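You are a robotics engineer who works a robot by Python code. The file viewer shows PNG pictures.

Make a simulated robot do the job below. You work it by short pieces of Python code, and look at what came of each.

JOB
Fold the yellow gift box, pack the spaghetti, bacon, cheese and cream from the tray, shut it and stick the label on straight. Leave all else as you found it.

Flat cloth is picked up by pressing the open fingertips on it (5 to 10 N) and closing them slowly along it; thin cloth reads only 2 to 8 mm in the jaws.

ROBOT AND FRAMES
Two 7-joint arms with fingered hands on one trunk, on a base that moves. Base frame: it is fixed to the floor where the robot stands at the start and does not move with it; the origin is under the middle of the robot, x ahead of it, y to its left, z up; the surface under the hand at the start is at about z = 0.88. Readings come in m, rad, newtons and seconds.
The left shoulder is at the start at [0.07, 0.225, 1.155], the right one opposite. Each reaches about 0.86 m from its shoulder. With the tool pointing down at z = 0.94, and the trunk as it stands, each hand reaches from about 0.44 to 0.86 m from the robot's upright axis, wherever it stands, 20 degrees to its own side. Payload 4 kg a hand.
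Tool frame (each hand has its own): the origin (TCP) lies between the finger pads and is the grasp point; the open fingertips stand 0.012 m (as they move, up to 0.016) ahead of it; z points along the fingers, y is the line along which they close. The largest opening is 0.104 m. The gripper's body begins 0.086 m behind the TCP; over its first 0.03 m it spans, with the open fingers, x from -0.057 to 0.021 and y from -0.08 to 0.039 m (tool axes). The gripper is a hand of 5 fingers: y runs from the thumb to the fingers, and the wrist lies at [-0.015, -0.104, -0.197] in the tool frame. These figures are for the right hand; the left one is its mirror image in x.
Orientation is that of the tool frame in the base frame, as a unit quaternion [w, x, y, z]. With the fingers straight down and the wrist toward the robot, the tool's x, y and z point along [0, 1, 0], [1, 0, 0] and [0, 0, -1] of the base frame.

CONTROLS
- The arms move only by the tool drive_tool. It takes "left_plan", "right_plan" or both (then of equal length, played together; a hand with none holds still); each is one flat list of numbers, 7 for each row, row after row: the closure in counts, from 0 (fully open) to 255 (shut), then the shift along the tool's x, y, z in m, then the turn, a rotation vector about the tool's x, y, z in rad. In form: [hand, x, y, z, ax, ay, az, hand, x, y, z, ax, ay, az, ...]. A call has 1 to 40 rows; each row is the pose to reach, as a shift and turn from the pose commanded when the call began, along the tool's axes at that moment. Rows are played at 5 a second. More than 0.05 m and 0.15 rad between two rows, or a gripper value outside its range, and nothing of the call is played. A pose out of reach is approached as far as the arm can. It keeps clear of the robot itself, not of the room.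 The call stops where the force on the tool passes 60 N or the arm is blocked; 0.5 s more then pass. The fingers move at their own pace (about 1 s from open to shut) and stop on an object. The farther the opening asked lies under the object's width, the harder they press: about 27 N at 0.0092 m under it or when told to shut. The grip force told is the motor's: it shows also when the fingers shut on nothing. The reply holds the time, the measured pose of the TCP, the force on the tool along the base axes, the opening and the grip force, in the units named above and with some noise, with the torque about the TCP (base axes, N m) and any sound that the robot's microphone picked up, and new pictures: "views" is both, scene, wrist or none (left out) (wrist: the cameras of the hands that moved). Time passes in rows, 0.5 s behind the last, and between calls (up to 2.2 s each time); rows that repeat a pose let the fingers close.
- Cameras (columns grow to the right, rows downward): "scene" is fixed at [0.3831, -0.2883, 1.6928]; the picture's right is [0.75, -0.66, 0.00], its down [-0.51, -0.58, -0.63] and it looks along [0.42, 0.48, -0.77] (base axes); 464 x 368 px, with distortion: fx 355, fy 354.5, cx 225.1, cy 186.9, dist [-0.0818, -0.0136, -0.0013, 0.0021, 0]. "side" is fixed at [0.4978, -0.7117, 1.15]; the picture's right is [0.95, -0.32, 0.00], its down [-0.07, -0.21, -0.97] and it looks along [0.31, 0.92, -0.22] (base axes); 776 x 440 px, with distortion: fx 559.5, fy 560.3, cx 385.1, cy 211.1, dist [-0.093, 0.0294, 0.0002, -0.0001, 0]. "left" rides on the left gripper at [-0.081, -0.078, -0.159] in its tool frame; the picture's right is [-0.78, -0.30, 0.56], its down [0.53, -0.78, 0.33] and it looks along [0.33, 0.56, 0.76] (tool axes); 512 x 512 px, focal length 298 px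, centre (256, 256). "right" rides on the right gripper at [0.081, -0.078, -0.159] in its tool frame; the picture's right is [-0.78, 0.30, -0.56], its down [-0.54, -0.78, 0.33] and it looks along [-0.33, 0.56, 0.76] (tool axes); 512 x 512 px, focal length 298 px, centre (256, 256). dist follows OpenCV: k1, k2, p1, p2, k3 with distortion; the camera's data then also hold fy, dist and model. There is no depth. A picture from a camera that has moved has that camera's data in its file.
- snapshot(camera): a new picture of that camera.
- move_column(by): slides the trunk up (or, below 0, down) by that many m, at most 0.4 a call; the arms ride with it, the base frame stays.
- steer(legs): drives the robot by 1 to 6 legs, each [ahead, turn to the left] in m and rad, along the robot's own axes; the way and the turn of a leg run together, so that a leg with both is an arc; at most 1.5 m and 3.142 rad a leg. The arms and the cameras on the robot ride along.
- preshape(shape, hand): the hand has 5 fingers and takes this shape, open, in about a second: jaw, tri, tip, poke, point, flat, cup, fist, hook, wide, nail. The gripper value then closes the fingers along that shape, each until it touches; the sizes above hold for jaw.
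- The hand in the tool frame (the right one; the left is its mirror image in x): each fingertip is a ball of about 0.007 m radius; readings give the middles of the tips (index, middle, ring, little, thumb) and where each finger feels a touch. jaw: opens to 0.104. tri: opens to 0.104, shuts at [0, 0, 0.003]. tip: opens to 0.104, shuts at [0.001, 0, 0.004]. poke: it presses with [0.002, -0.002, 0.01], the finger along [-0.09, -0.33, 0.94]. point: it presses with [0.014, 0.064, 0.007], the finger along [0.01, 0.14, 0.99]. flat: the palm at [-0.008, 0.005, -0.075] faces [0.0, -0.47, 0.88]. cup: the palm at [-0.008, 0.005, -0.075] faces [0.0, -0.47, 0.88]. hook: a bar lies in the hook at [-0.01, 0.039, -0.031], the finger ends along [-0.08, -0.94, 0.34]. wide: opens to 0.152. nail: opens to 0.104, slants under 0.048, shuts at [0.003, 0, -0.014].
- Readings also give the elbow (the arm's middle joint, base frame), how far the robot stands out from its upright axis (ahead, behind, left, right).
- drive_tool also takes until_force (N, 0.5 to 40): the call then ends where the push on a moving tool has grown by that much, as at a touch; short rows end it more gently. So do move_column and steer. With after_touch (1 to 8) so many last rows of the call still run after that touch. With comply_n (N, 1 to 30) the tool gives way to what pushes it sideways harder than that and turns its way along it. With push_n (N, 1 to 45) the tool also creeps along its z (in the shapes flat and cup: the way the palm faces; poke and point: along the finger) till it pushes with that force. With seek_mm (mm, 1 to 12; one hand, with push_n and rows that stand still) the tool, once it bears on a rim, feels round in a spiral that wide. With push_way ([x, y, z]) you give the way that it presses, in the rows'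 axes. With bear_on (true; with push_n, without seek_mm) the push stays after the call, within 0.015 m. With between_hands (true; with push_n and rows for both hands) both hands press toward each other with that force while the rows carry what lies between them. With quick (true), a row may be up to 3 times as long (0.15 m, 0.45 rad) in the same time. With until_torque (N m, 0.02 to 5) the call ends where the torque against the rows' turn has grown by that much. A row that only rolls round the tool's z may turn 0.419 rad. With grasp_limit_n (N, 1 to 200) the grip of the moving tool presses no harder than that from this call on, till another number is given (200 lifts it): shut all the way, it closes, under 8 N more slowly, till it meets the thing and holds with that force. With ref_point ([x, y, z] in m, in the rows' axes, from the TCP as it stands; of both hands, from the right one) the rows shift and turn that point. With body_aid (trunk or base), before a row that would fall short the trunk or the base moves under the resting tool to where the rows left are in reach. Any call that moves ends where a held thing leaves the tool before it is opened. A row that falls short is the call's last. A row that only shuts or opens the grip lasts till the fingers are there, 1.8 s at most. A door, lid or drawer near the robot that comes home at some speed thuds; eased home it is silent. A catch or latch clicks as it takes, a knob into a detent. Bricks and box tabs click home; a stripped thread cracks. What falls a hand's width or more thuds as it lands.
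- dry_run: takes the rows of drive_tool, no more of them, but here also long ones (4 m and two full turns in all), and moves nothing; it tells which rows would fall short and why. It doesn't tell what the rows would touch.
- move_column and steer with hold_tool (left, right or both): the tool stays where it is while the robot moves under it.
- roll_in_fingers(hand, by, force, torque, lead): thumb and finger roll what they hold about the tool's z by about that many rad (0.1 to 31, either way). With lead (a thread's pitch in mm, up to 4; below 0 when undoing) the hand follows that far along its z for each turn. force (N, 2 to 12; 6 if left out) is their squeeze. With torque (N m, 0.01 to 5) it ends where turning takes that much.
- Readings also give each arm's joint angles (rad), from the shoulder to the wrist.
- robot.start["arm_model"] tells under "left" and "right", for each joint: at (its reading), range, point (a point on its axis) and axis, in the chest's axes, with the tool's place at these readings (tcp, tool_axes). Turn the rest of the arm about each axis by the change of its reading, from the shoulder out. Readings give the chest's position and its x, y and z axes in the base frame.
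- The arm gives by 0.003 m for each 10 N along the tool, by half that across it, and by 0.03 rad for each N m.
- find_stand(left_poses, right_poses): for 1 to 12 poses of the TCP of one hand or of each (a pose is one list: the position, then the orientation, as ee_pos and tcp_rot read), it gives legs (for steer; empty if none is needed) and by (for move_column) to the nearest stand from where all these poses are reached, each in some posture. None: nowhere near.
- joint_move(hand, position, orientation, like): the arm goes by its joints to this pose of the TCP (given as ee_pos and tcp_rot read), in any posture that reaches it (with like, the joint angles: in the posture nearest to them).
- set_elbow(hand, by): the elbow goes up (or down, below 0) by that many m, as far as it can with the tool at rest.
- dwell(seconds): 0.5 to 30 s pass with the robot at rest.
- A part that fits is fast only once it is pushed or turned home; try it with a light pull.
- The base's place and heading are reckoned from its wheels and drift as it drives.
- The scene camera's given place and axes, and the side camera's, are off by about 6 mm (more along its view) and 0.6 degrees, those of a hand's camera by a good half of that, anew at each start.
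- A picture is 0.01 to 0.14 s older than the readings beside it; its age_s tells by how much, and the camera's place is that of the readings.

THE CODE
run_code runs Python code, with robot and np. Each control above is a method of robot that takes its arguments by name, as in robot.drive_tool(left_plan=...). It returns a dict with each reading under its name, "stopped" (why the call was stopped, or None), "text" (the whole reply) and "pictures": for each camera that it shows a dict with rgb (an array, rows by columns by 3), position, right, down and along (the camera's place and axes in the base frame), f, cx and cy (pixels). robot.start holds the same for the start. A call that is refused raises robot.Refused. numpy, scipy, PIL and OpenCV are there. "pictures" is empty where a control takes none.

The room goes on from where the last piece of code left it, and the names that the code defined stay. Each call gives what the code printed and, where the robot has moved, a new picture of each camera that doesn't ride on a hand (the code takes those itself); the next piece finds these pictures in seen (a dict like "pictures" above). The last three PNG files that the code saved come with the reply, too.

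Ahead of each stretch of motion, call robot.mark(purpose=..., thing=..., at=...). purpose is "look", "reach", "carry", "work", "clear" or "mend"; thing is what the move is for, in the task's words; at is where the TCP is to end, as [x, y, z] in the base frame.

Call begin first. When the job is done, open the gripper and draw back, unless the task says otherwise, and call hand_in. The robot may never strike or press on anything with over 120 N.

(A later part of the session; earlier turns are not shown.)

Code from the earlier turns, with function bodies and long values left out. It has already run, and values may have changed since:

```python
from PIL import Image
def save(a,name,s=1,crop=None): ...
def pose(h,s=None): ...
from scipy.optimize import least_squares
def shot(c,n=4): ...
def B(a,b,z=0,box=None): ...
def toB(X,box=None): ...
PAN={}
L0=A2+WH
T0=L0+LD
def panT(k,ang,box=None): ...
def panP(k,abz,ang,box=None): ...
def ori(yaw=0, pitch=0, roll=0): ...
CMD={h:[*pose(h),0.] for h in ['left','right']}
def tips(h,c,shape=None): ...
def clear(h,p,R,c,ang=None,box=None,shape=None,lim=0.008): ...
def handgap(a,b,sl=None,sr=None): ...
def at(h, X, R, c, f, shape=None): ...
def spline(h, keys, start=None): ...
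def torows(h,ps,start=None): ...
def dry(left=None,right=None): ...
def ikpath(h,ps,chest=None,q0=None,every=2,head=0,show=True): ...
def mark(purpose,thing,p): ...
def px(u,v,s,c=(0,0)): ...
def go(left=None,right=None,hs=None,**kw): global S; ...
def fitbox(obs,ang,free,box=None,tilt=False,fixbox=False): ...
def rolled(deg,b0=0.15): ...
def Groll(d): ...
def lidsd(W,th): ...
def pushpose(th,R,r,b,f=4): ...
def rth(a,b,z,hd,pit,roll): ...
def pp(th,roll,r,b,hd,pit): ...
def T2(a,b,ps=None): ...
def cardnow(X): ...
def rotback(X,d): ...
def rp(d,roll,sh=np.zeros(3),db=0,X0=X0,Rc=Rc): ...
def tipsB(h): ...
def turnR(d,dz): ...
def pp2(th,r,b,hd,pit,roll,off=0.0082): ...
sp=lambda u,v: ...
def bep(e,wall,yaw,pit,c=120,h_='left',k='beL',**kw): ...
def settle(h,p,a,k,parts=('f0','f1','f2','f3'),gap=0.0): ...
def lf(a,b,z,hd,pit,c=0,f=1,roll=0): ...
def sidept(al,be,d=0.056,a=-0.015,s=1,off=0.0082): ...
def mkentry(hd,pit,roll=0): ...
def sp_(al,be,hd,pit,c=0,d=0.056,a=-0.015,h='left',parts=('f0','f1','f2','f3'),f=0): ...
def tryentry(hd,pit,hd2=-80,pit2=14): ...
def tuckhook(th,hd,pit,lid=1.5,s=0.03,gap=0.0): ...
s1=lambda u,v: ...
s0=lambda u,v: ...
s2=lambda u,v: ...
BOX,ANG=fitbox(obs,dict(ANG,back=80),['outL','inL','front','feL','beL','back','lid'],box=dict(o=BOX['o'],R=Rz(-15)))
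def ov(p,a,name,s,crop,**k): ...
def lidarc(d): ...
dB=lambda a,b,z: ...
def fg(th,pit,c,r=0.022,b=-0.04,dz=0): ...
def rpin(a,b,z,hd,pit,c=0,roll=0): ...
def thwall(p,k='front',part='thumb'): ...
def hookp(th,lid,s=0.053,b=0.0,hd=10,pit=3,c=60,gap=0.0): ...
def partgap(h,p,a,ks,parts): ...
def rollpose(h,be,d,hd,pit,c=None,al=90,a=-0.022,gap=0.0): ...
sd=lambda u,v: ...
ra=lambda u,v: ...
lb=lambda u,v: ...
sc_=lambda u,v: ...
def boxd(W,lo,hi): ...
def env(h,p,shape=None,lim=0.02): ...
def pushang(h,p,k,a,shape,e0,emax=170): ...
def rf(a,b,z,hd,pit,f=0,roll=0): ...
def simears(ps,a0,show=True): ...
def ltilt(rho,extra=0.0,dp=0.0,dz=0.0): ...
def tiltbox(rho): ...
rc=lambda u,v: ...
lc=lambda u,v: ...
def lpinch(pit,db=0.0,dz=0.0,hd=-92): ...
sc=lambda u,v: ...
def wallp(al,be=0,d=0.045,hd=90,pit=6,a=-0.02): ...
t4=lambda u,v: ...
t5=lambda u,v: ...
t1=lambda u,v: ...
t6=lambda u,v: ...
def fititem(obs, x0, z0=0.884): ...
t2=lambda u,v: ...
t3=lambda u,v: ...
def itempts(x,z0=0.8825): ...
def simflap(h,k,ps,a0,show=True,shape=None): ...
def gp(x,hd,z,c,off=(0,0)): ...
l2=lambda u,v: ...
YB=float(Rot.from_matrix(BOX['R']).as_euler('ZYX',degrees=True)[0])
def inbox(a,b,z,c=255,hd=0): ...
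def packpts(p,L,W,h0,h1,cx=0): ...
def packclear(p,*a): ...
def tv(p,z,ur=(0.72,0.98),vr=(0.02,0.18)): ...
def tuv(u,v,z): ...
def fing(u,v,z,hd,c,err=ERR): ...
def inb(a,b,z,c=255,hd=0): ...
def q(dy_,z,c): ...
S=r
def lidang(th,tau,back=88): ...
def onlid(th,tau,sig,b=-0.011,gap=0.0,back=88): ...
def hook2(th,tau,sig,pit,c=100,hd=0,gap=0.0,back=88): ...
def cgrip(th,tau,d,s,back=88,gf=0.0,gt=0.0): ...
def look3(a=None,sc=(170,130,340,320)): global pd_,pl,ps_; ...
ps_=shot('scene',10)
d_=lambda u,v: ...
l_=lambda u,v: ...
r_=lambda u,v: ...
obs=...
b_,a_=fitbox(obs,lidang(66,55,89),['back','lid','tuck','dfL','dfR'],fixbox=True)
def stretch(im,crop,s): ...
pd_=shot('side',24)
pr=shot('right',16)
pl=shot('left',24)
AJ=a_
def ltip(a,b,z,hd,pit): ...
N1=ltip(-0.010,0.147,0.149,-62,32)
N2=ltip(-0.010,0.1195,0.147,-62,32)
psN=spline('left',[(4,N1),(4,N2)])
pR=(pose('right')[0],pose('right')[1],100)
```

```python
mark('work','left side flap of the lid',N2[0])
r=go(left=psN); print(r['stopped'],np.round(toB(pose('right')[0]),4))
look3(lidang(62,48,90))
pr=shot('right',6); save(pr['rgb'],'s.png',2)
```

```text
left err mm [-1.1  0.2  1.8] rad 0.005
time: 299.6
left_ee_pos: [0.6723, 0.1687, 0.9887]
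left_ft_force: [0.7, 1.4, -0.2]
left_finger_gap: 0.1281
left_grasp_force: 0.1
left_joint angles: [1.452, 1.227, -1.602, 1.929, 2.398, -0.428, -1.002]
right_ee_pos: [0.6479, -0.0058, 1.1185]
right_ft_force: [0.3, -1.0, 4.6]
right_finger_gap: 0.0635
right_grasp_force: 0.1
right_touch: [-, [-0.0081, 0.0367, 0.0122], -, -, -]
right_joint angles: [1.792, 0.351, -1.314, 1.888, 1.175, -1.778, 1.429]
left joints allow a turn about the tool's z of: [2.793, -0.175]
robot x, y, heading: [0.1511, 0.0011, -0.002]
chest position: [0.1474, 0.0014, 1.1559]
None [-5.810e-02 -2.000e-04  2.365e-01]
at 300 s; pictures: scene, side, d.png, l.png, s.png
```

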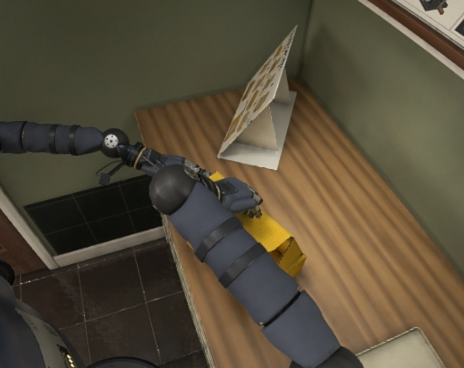

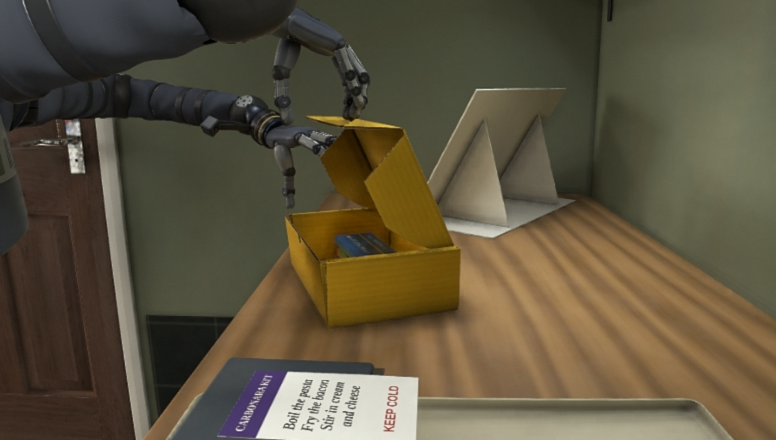

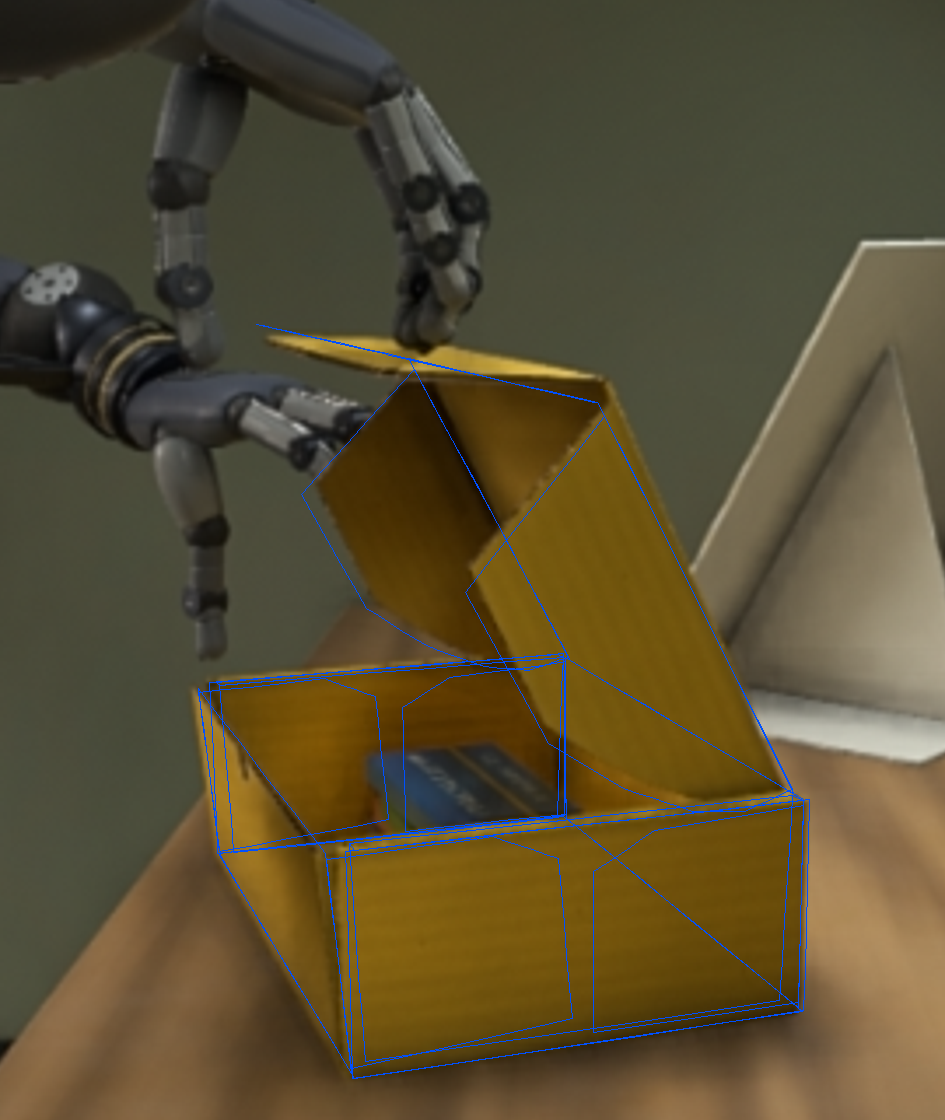

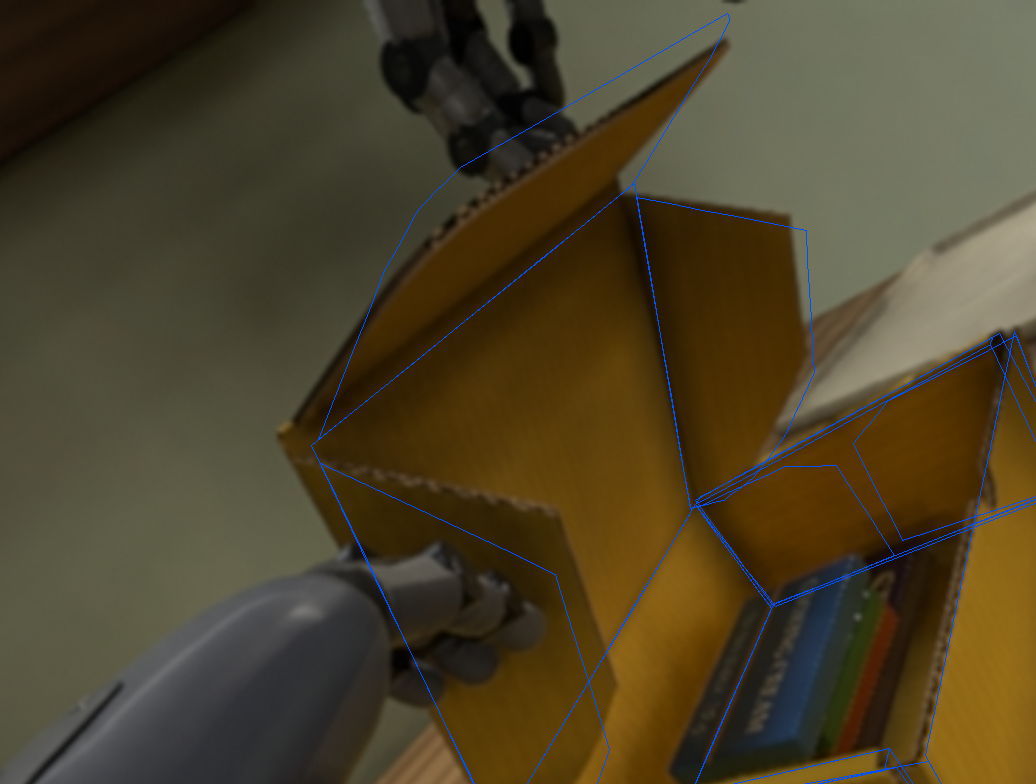

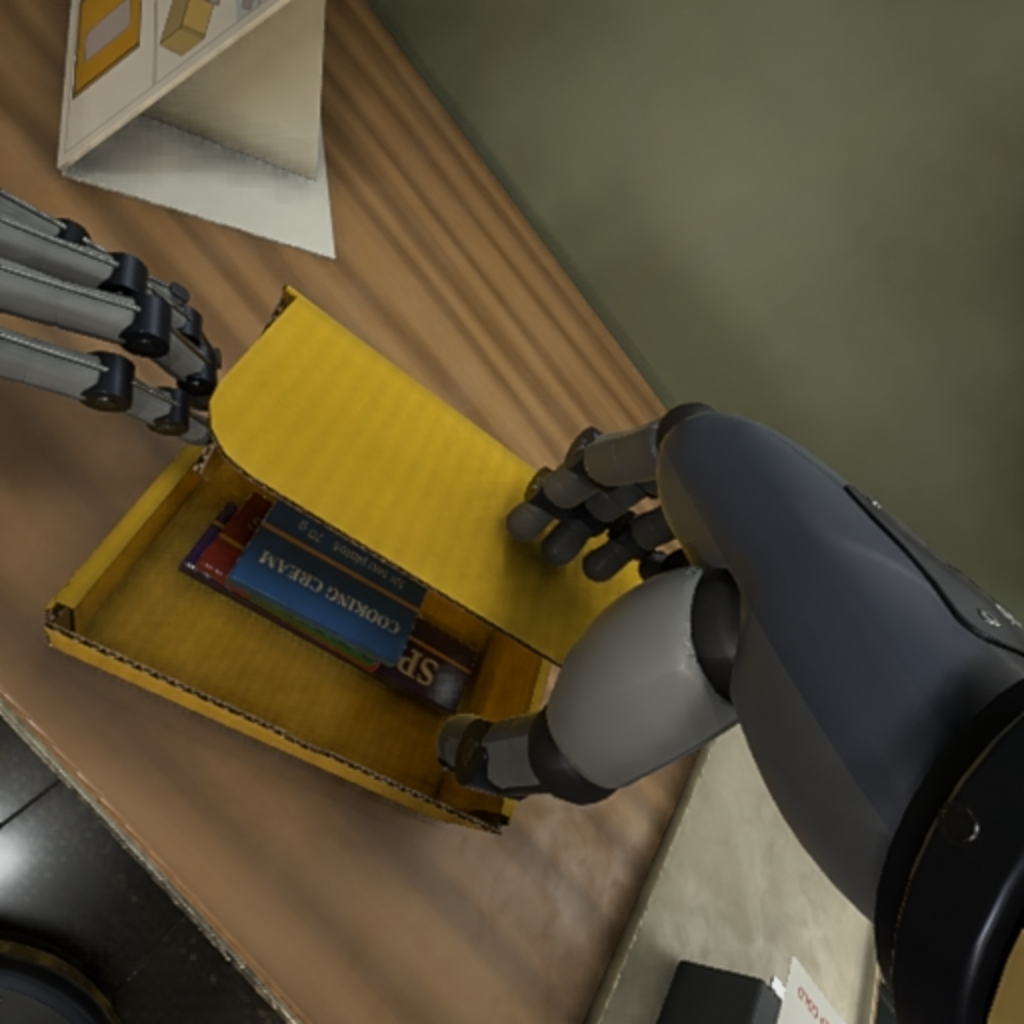

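```python
d_=lambda u,v:px(u,v,3.5,(230,20)); l_=lambda u,v:px(u,v,2.8,(50,0))
obs=[(pr,'lid',(T0,0.114,0),r_(288,289)),
 (pd_,'dfR',(0.2865,-0.183,0),d_(470,569)),(pd_,'lid',(T0,-0.114,0),d_(606,378)),(pd_,'dfL',(0.2865,0.183,0),d_(314,480)),
 (pl,'lid',(T0,0.114,0),l_(281,432)),(pl,'dfL',(0.2865,0.183,0),l_(557,513)),(pl,'dfL',(0.2275,0.183,0),l_(615,686)),(pl,'dfR',(0.2865,-0.183,0),l_(791,215)),
 (pr,'tuck',((0.3875,0.093),(0.3875,-0.093)),r_(400,570)),(pr,'tuck',((0.3875,0.093),(0.3875,-0.093)),r_(520,639)),(pl,'tuck',((0.3875,0.093),(0.3875,-0.093)),l_(600,122))]
b_,AJ=fitbox(obs,AJ,['back','lid','tuck','dfL','dfR'],fixbox=True); print('theta',180-AJ['back']-AJ['lid'])
p,R=pose('right'); T=np.array(S['right_fingertips'])@R.T+p; Rt,tt=panT('tuck',AJ); print('tips in tuck frame',np.round((T-tt)@Rt-[T0,0,0],4))
def la(th,tau,back=92,**k): return dict(ANG,back=back,lid=180-th-back,tuck=tau,**k)
def flappt(th,s,dep,b,back=92):
    X=toB(panP('lid',[L0+s,0,dep],la(th,0,back))); return B(X[0],b,X[2])
def sidegrip(th,tau,sig,bf,s,dep,bt,back=92,gap=0):
    F=panP('tuck' if sig>0 else 'lid',[T0+sig,bf,-0.0086-gap],la(th,tau,back)); T=flappt(th,s,dep,bt,back)
    so=least_squares(lambda x:(lambda t,R:(R@(t[0]-t[4])-(F-T))*1000)(tips('right',x[2],'jaw'),ori(x[0],x[1])),[80,45,60])
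    return at('right',F,ori(*so.x[:2]),so.x[2],0,'jaw'),so.x
for args in ((67.5,57,0.03,-0.062,0.115,0.052,-0.138),(67,57,0.028,-0.064,0.115,0.052,-0.120),(55,52,0.02,-0.064,0.118,0.048,-0.120),(42,50,0.016,-0.064,0.122,0.04,-0.120)):
    p,x_=sidegrip(*args); print(args[0],np.round(x_),np.round(toB(p[0]),3),clear('right',*p,ang=la(args[0],args[1],dfR=86 if args[-1]<-0.13 else 92),lim=0.012))
```

```text
o [0.7059, -0.0049, 0.882] zyx [0.64, 0.0, 0.0] {'back': 94.0, 'lid': 19.3, 'tuck': 62.4, 'dfL': 94.2, 'dfR': 85.5} res [0.8, 2.1, -0.0, -1.8, 2.8, 2.1, -0.9, -0.6, 1.6, 2.8, -0.4, -1.2, 3.1, 2.1, -0.2, -0.9, 1.2, -0.1, -0.9]
theta 66.70749999670124
tips in tuck frame [[ 0.0338  0.0053 -0.0099]
 [ 0.0346 -0.0114 -0.0109]
 [ 0.0349 -0.0285 -0.0148]
 [ 0.032  -0.0437 -0.0275]
 [ 0.1118 -0.0004 -0.0024]]
67.5 [83. 44. 32.] [-0.008 -0.102  0.202] ['lid-f1 9', 'tuck-f0 1']
67 [79. 53. 66.] [-0.009 -0.095  0.2  ] ['lid-f1 8', 'tuck-f0 1', 'dfR-thumb -0']
55 [87. 52. 72.] [-0.027 -0.094  0.182] ['lid-f1 2', 'tuck-f0 1', 'dfR-thumb -0']
42 [101.  46.  87.] [-0.043 -0.093  0.161] ['lid-f1 -2', 'tuck-f1 -2', 'dfR-thumb -1']
at 300 s; pictures: none, as the robot has not moved
```

```python
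A1=la(66.7,57.5,back=94)
def keep(p,a,off=0.0106):
    Rt,tt=panT('tuck',a); Q=(tips('right',p[2],'jaw')[:4]@p[1].T+p[0]-tt)@Rt
    # distance of each tip from the convex lid/tuck corner
    d=np.where(Q[:,0]>T0,-Q[:,2],np.hypot(Q[:,0]-T0,Q[:,2])); m=d.min()-off
    return (p[0]+Rt[:,2]*m,p[1],p[2])
def ontuck(a,sig,b,hd,pit,c): return keep(at('right',panP('tuck',[T0+sig,b,-0.0106],a),ori(hd,pit),c,0,'jaw'),a)
K1=ontuck(A1,0.034,-0.025,35,6,50); K2=ontuck(A1,0.032,-0.055,66,22,22)
K3,x3=sidegrip(66.7,57.5,0.03,-0.066,0.115,0.052,-0.140,back=94,gap=0.002)
K4,x4=sidegrip(66.2,57,0.028,-0.068,0.115,0.052,-0.1195,back=94,gap=0.002)
print(x3,x4)
psG=[keep(p,A1) for p in spline('right',[(5,K1),(5,K2),(4,K3),(3,K4)])]
AC=dict(A1,dfR=85.5,dfL=94)
for i,p in enumerate(psG): print(i,np.round(toB(p[0]),3),round(p[2]),clear('right',*p,ang=AC,lim=0.014),handgap(CMD['left'],p)[0])
print(torows('right',psG)[1]); ikpath('right',psG,every=3)
```

```text
[83.49834626 45.76939391 32.65352647] [78.78201367 55.99717725 68.42056349]
0 [-0.055 -0.007  0.239] 94 ['tuck-f1 3'] 0.135
1 [-0.055 -0.018  0.238] 83 ['tuck-f1 3'] 0.14
2 [-0.055 -0.032  0.237] 71 ['tuck-f0 3'] 0.146
3 [-0.055 -0.046  0.236] 59 ['tuck-f0 3'] 0.152
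4 [-0.055 -0.058  0.235] 50 ['tuck-f0 3'] 0.158
5 [-0.053 -0.069  0.233] 42 ['lid-f2 14', 'tuck-f0 3'] 0.164
6 [-0.049 -0.081  0.231] 35 ['lid-f2 13', 'tuck-f0 3'] 0.17
7 [-0.043 -0.093  0.227] 28 ['lid-f2 11', 'tuck-f0 3'] 0.177
8 [-0.037 -0.101  0.223] 24 ['lid-f2 11', 'tuck-f0 3'] 0.182
9 [-0.032 -0.104  0.219] 22 ['lid-f2 11', 'tuck-f0 3'] 0.184
10 [-0.026 -0.105  0.214] 23 ['lid-f2 11', 'tuck-f0 3'] 0.185
11 [-0.02  -0.105  0.209] 25 ['lid-f2 11', 'tuck-f0 3'] 0.187
12 [-0.015 -0.105  0.204] 28 ['lid-f1 10', 'tuck-f0 3'] 0.191
13 [-0.013 -0.105  0.201] 33 ['lid-f1 10', 'tuck-f0 3', 'dfR-thumb 14'] 0.194
14 [-0.013 -0.103  0.2  ] 43 ['lid-f1 11', 'tuck-f0 3', 'dfR-thumb 7'] 0.196
15 [-0.013 -0.099  0.2  ] 58 ['lid-f1 10', 'tuck-f0 3', 'dfR-thumb -1'] 0.196
16 [-0.013 -0.097  0.201] 68 ['lid-f1 10', 'tuck-f0 3', 'dfR-thumb -7'] 0.196
[0.01391525 0.15099737]
0 [ 1.92  0.42 -1.46  1.9   1.28 -1.59  1.39] e0 a0 elb [ 0.51 -0.34  1.27]
3 [ 1.85  0.67 -1.4   2.    1.35 -1.32  0.91] e0 a0 elb [ 0.48 -0.41  1.23]
6 [ 1.72  0.87 -1.32  1.99  1.55 -1.07  0.35] e0 a0 elb [ 0.44 -0.46  1.19]
9 [ 1.48  0.98 -1.18  1.86  1.91 -0.9  -0.33] e0 a0 elb [ 0.42 -0.49  1.15]
12 [ 0.98  0.78 -0.64  1.62  2.15 -1.1  -0.87] e0 a0 elb [ 0.43 -0.45  1.03]
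15 [ 0.74  0.64 -0.38  1.63  2.15 -1.09 -0.99] e0 a0 elb [ 0.41 -0.41  0.97]
16 [ 0.69  0.6  -0.31  1.66  2.1  -1.08 -0.96] e0 a0 elb [ 0.41 -0.4   0.95]
at 300 s; pictures: none, as the robot has not moved
```

```python
psG=[keep(p,A1) for p in spline('right',[(5,K1),(6,K2),(4,K3),(3,K4)])]
print(torows('right',psG)[1]); dry(right=psG)
mark('work','right side flap of the lid',K4[0])
r=go(right=psG[:12]); print(r['stopped'],S['right_elbow'])
look3(AC)
```

```text
[0.01388168 0.15159293]
STEP TOO BIG right [0.01388168 0.15159293]
every row is in reach
right fingertips at the last pose, as now bent (base frame): [[0.692, -0.076, 1.113], [0.709, -0.08, 1.112], [0.725, -0.086, 1.115], [0.738, -0.096, 1.125], [0.689, -0.122, 1.048]]
right err mm [-2.2  1.2  0.3] rad 0.003
time: 302.5
left_ee_pos: [0.6732, 0.1695, 0.9884]
left_ft_force: [-0.2, 0.3, -0.2]
left_finger_gap: 0.1281
left_grasp_force: 0.0
left_joint angles: [1.445, 1.229, -1.6, 1.93, 2.4, -0.426, -1.011]
right_ee_pos: [0.6784, -0.1088, 1.097]
right_ft_force: [0.8, 1.4, 3.0]
right_finger_gap: 0.0966
right_grasp_force: 0.0
right_touch: [[0.0067, 0.05, 0.0092], -, -, -, -]
right_joint angles: [1.234, 0.918, -0.904, 1.815, 1.939, -0.977, -0.483]
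right joints allow a turn about the tool's z of: [3.142, -2.618]
robot x, y, heading: [0.1511, 0.0011, -0.002]
chest position: [0.1486, 0.0008, 1.1571]
None [0.4239, -0.4771, 1.0978]
at 303 s; pictures: scene, side, s.png, d.png, l.png
```

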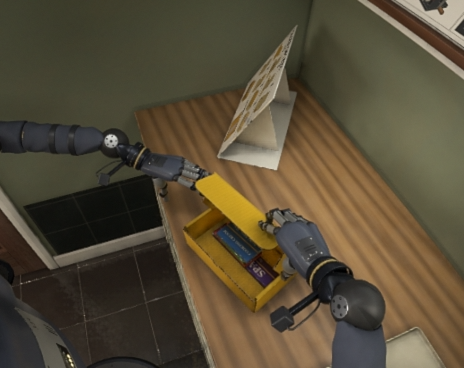

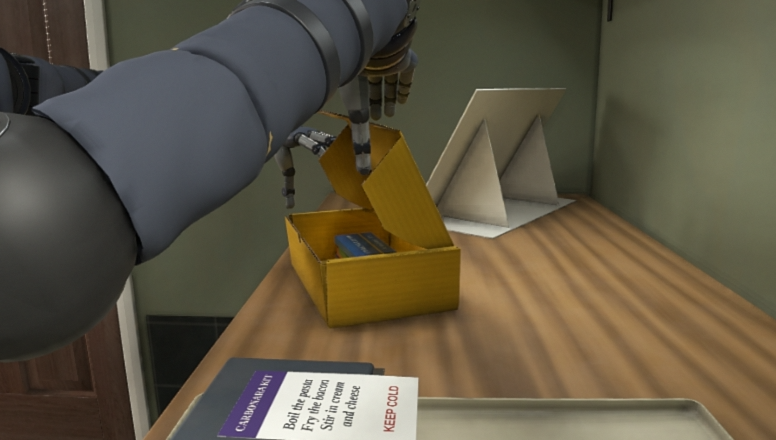

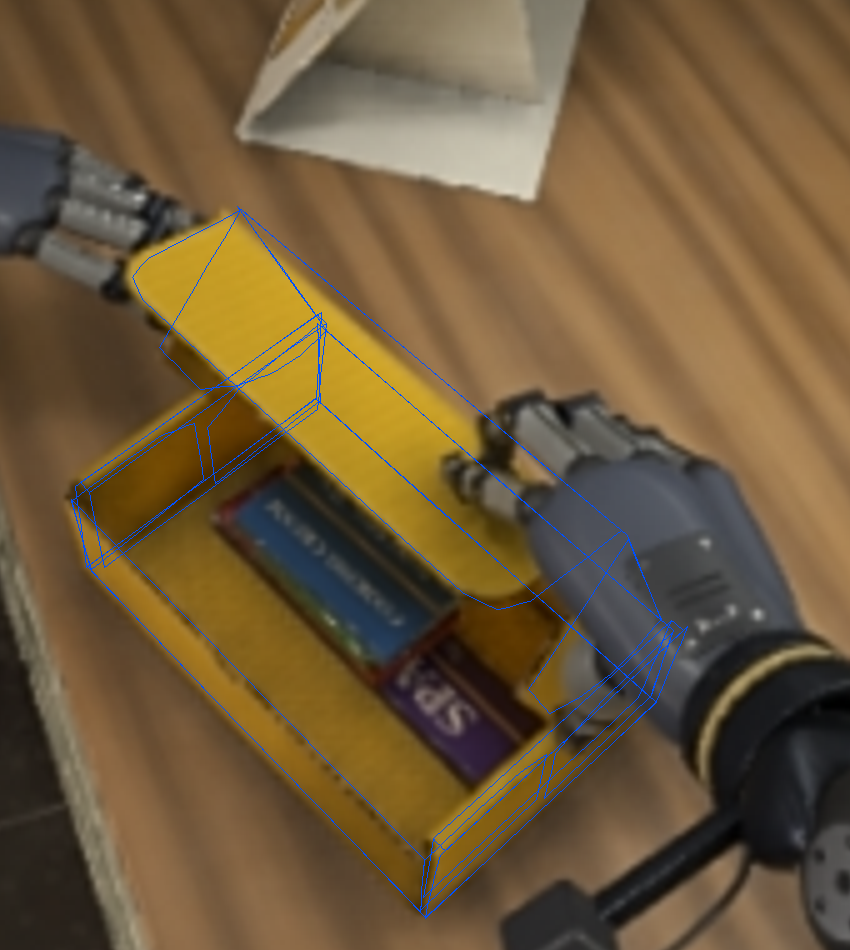

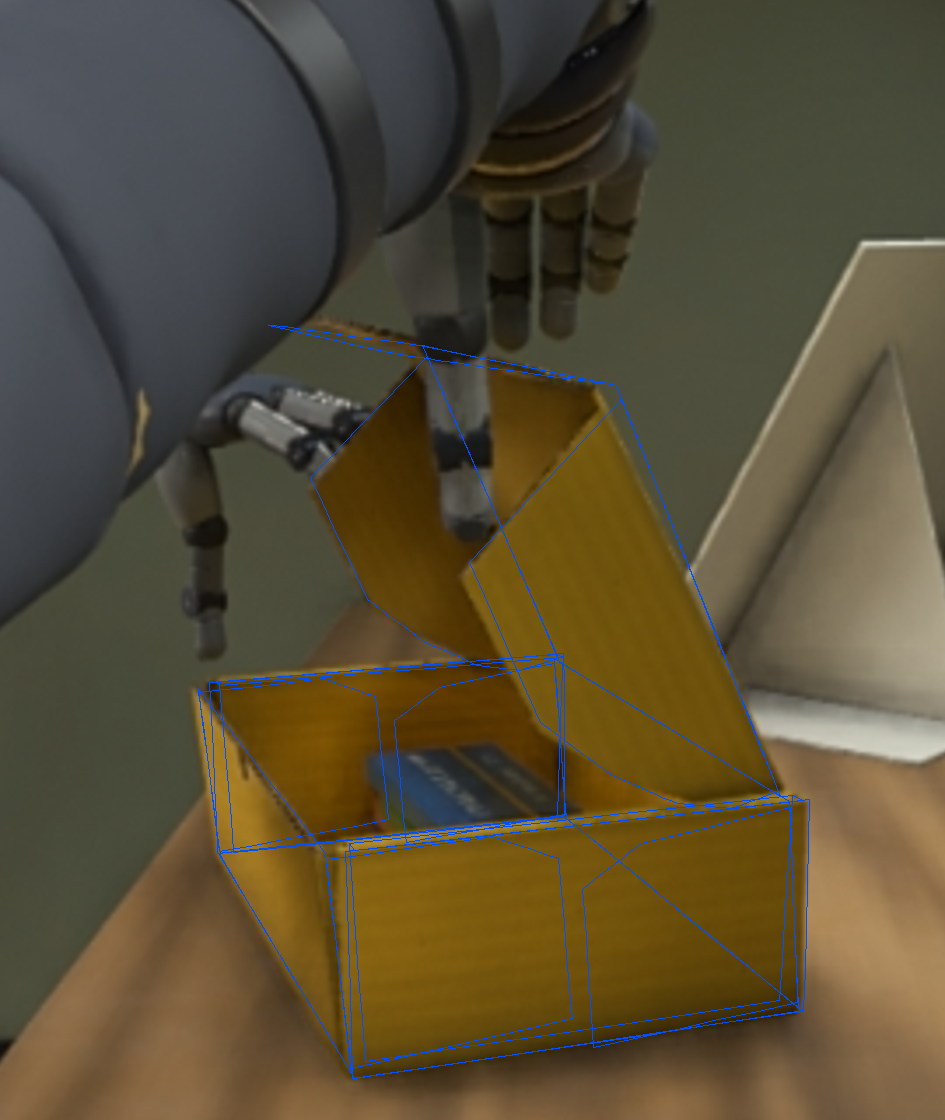

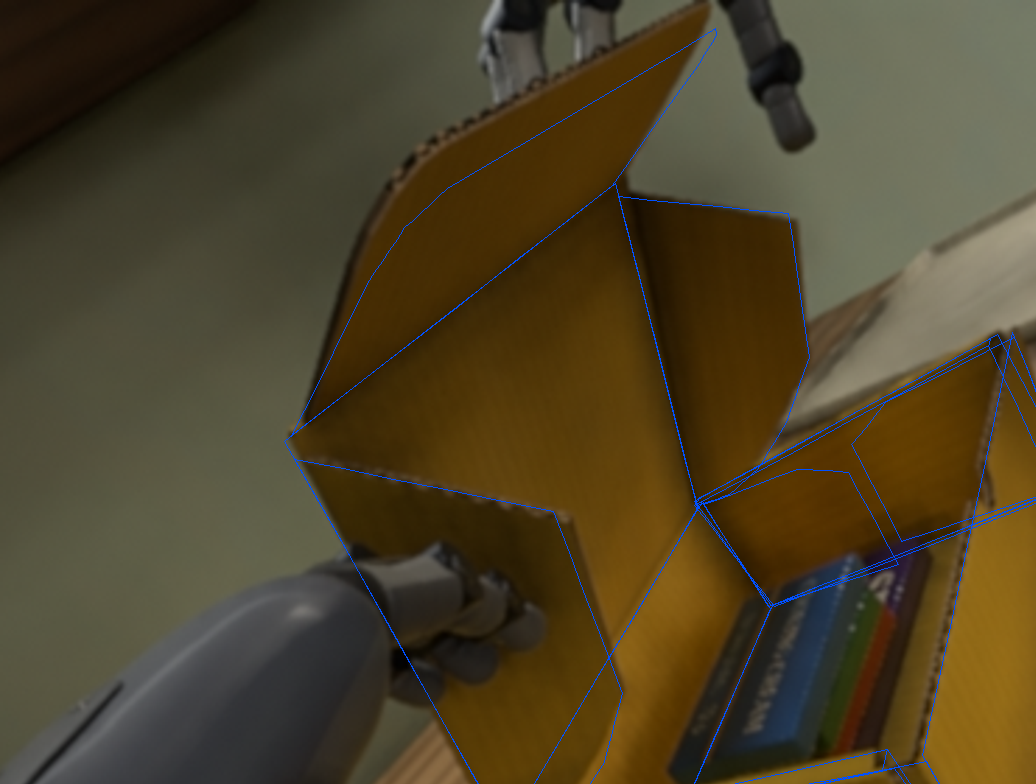

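```python
r=robot.set_elbow(hand='right',by=0.09); S=r; print(S['right_elbow'],S['right_joint angles'],r['stopped'])
A2_=la(65.3,49,back=94)
p,R=pose('right'); T=np.array(S['right_fingertips'])@R.T+p; Rt,tt=panT('tuck',A2_); print('tips in tuck frame',np.round((T-tt)@Rt-[T0,0,0],4))
K3,x3=sidegrip(65.3,49,0.028,-0.055,0.122,0.042,-0.137,back=94,gap=0.002)
K4,x4=sidegrip(65,49,0.026,-0.054,0.122,0.042,-0.1195,back=94,gap=0.002)
print(x3,x4,np.round(toB(K3[0]),4),np.round(toB(CMD['right'][0]),4))
ps=spline('right',[(3,K3),(3,K4)]); print(torows('right',ps)[1]); ikpath('right',ps,every=2)
```

```text
[0.4055, -0.4954, 1.1886] [1.747, 1.016, -1.576, 1.81, 2.316, -0.714, -0.695] None
tips in tuck frame [[ 0.0291 -0.0512 -0.0145]
 [ 0.0136 -0.0612 -0.0129]
 [-0.0004 -0.0684 -0.0205]
 [-0.0065 -0.0805 -0.0387]
 [ 0.0423 -0.1498  0.0463]]
[86.70226137 40.02642425 29.81025965] [84.33508892 46.3037548  60.94345586] [-0.0103 -0.0978  0.2058] [-0.0265 -0.1048  0.2147]
[0.00860775 0.15187388]
0 [ 1.28  0.91 -0.98  1.72  2.13 -0.97 -0.69] e0 a0 elb [ 0.43 -0.48  1.1 ]
2 [ 1.04  0.71 -0.65  1.53  2.17 -1.2  -0.92] e0 a0 elb [ 0.45 -0.43  1.03]
4 [ 0.94  0.67 -0.55  1.56  2.15 -1.16 -0.93] e0 a0 elb [ 0.44 -0.42  1.01]
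5 [ 0.9   0.64 -0.49  1.58  2.11 -1.17 -0.91] e0 a0 elb [ 0.44 -0.42  1.  ]
at 304 s; pictures: scene, side
```

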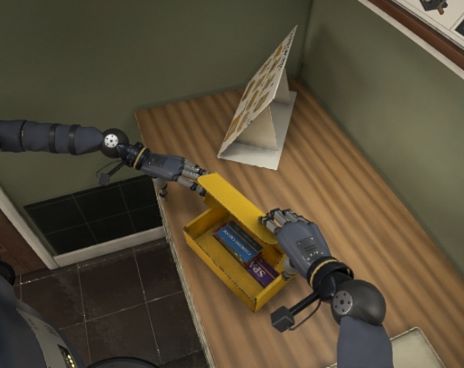

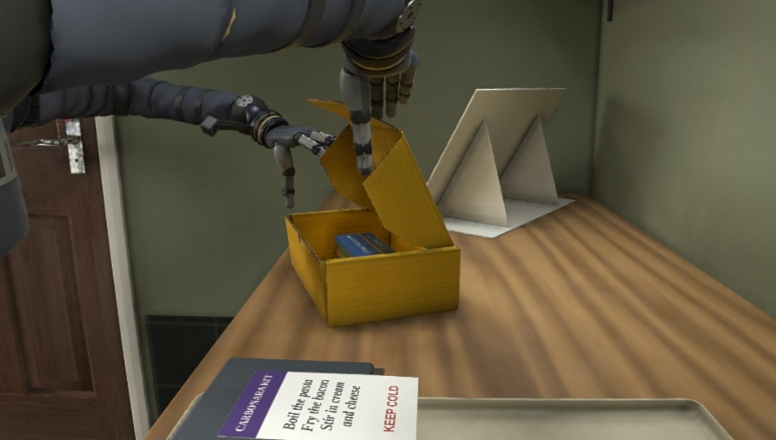

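```python
print(S['right_ft_force'],S.get('right_touch'),S['left_ft_force'])
look3(la(65.3,43,back=94,dfL=94,dfR=85.5))
pr=shot('right',6); ov(pr,la(65.3,43,back=94,dfL=94,dfR=85.5),'s.png',2,(0,0,512,512))
```

```text
[0.4, 0.2, 1.6] [[0.0077, 0.0574, 0.0051], None, None, None, None] [0.6, 0.7, 0.4]
at 304 s; pictures: d.png, l.png, s.png
```

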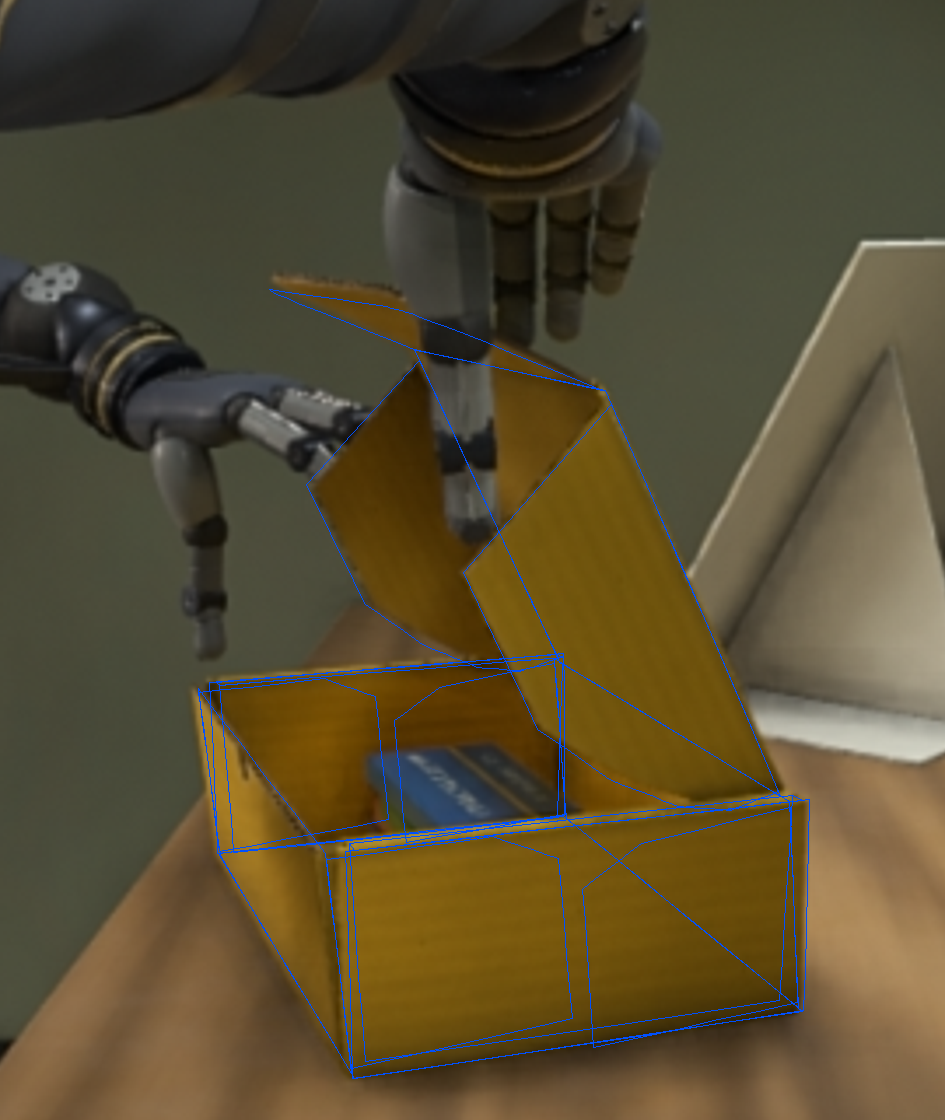

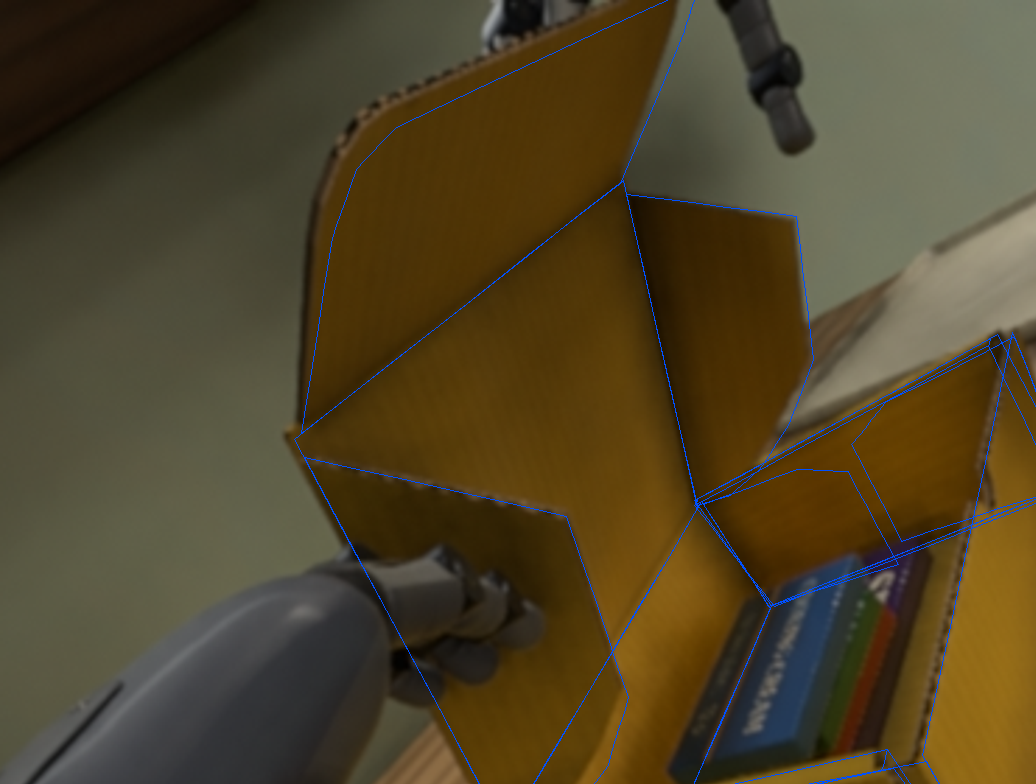

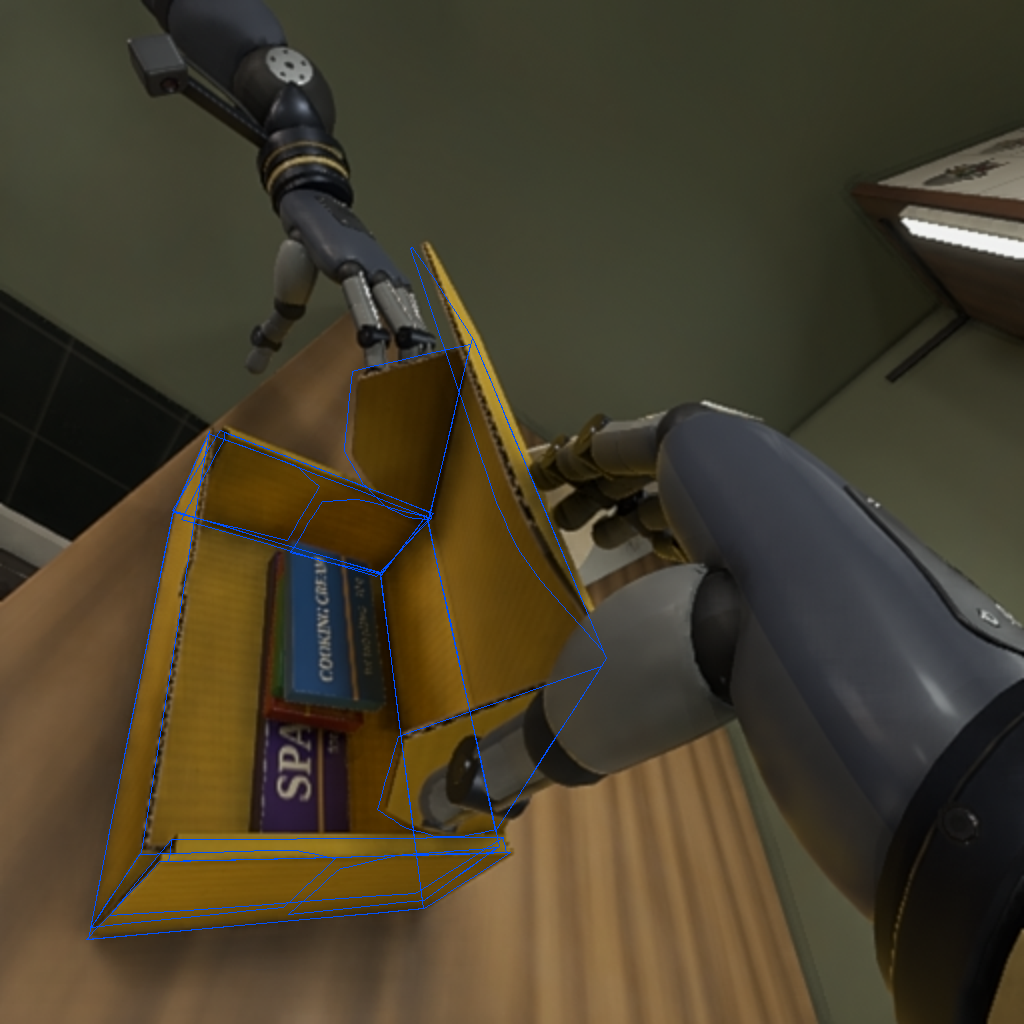

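```python
A2_=la(65.3,40.5,back=94)
p,R=pose('right'); T=np.array(S['right_fingertips'])@R.T+p; Rt,tt=panT('tuck',A2_); print('tips in tuck frame',np.round((T-tt)@Rt-[T0,0,0],4))
K3,x3=sidegrip(65.3,41,0.028,-0.053,0.124,0.044,-0.137,back=94,gap=0.0015)
K4,x4=sidegrip(65,41,0.026,-0.052,0.124,0.044,-0.1195,back=94,gap=0.0015)
print(x3,x4)
ps=spline('right',[(4,K3),(3,K4)]); mx=torows('right',ps)[1]; print(mx)
for p in ps: print(clear('right',*p,ang=dict(A2_,dfR=85.5),lim=0.012))
if mx[1]<0.149:
    mark('work','right side flap of the lid',K4[0])
    r=go(right=ps); print(r['stopped'],S['right_elbow'])
    AC=la(64.5,41,back=94,dfL=94,dfR=93); look3(AC)
    pr=shot('right',6); ov(pr,AC,'s.png',2,(0,0,512,512))
```

```text
tips in tuck frame [[ 0.0309 -0.0512 -0.0101]
 [ 0.0154 -0.0612 -0.0107]
 [ 0.0027 -0.0684 -0.0204]
 [-0.0008 -0.0805 -0.0392]
 [ 0.035  -0.1498  0.0521]]
[83.26699697 39.99162118 23.01734035] [80.24270114 45.92521542 54.35781598]
[0.00611352 0.09496024]
['lid-f1 11', 'tuck-f0 -3']
['lid-f1 11', 'tuck-f0 -1']
['lid-f1 11', 'tuck-f0 1']
['tuck-f0 2', 'dfR-thumb 11']
['tuck-f0 2', 'dfR-thumb 6']
['tuck-f0 2', 'dfR-thumb -2']
['lid-f1 11', 'tuck-f0 1', 'dfR-thumb -6']
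right err mm [-0.  -0.2  0.8] rad 0.009
time: 306.1
left_ee_pos: [0.6733, 0.1694, 0.9884]
left_ft_force: [-0.3, 0.0, 0.3]
left_finger_gap: 0.1272
left_grasp_force: 0.1
left_joint angles: [1.513, 1.229, -1.674, 1.932, 2.445, -0.415, -1.037]
right_ee_pos: [0.6965, -0.0934, 1.0895]
right_ft_force: [0.6, -0.5, 1.3]
right_finger_gap: 0.0895
right_grasp_force: 4.7
right_touch: [[0.0078, 0.0458, 0.0066], -, -, -, [0.0008, -0.0423, 0.0098]]
right_joint angles: [1.25, 0.935, -1.129, 1.658, 2.581, -0.794, -1.164]
right joints allow a turn about the tool's z of: [0.698, -2.443]
robot x, y, heading: [0.1511, 0.0011, -0.002]
chest position: [0.1485, -0.0004, 1.154]
None [0.4214, -0.4795, 1.0974]
at 306 s; pictures: scene, side, d.png, l.png, s.png
```

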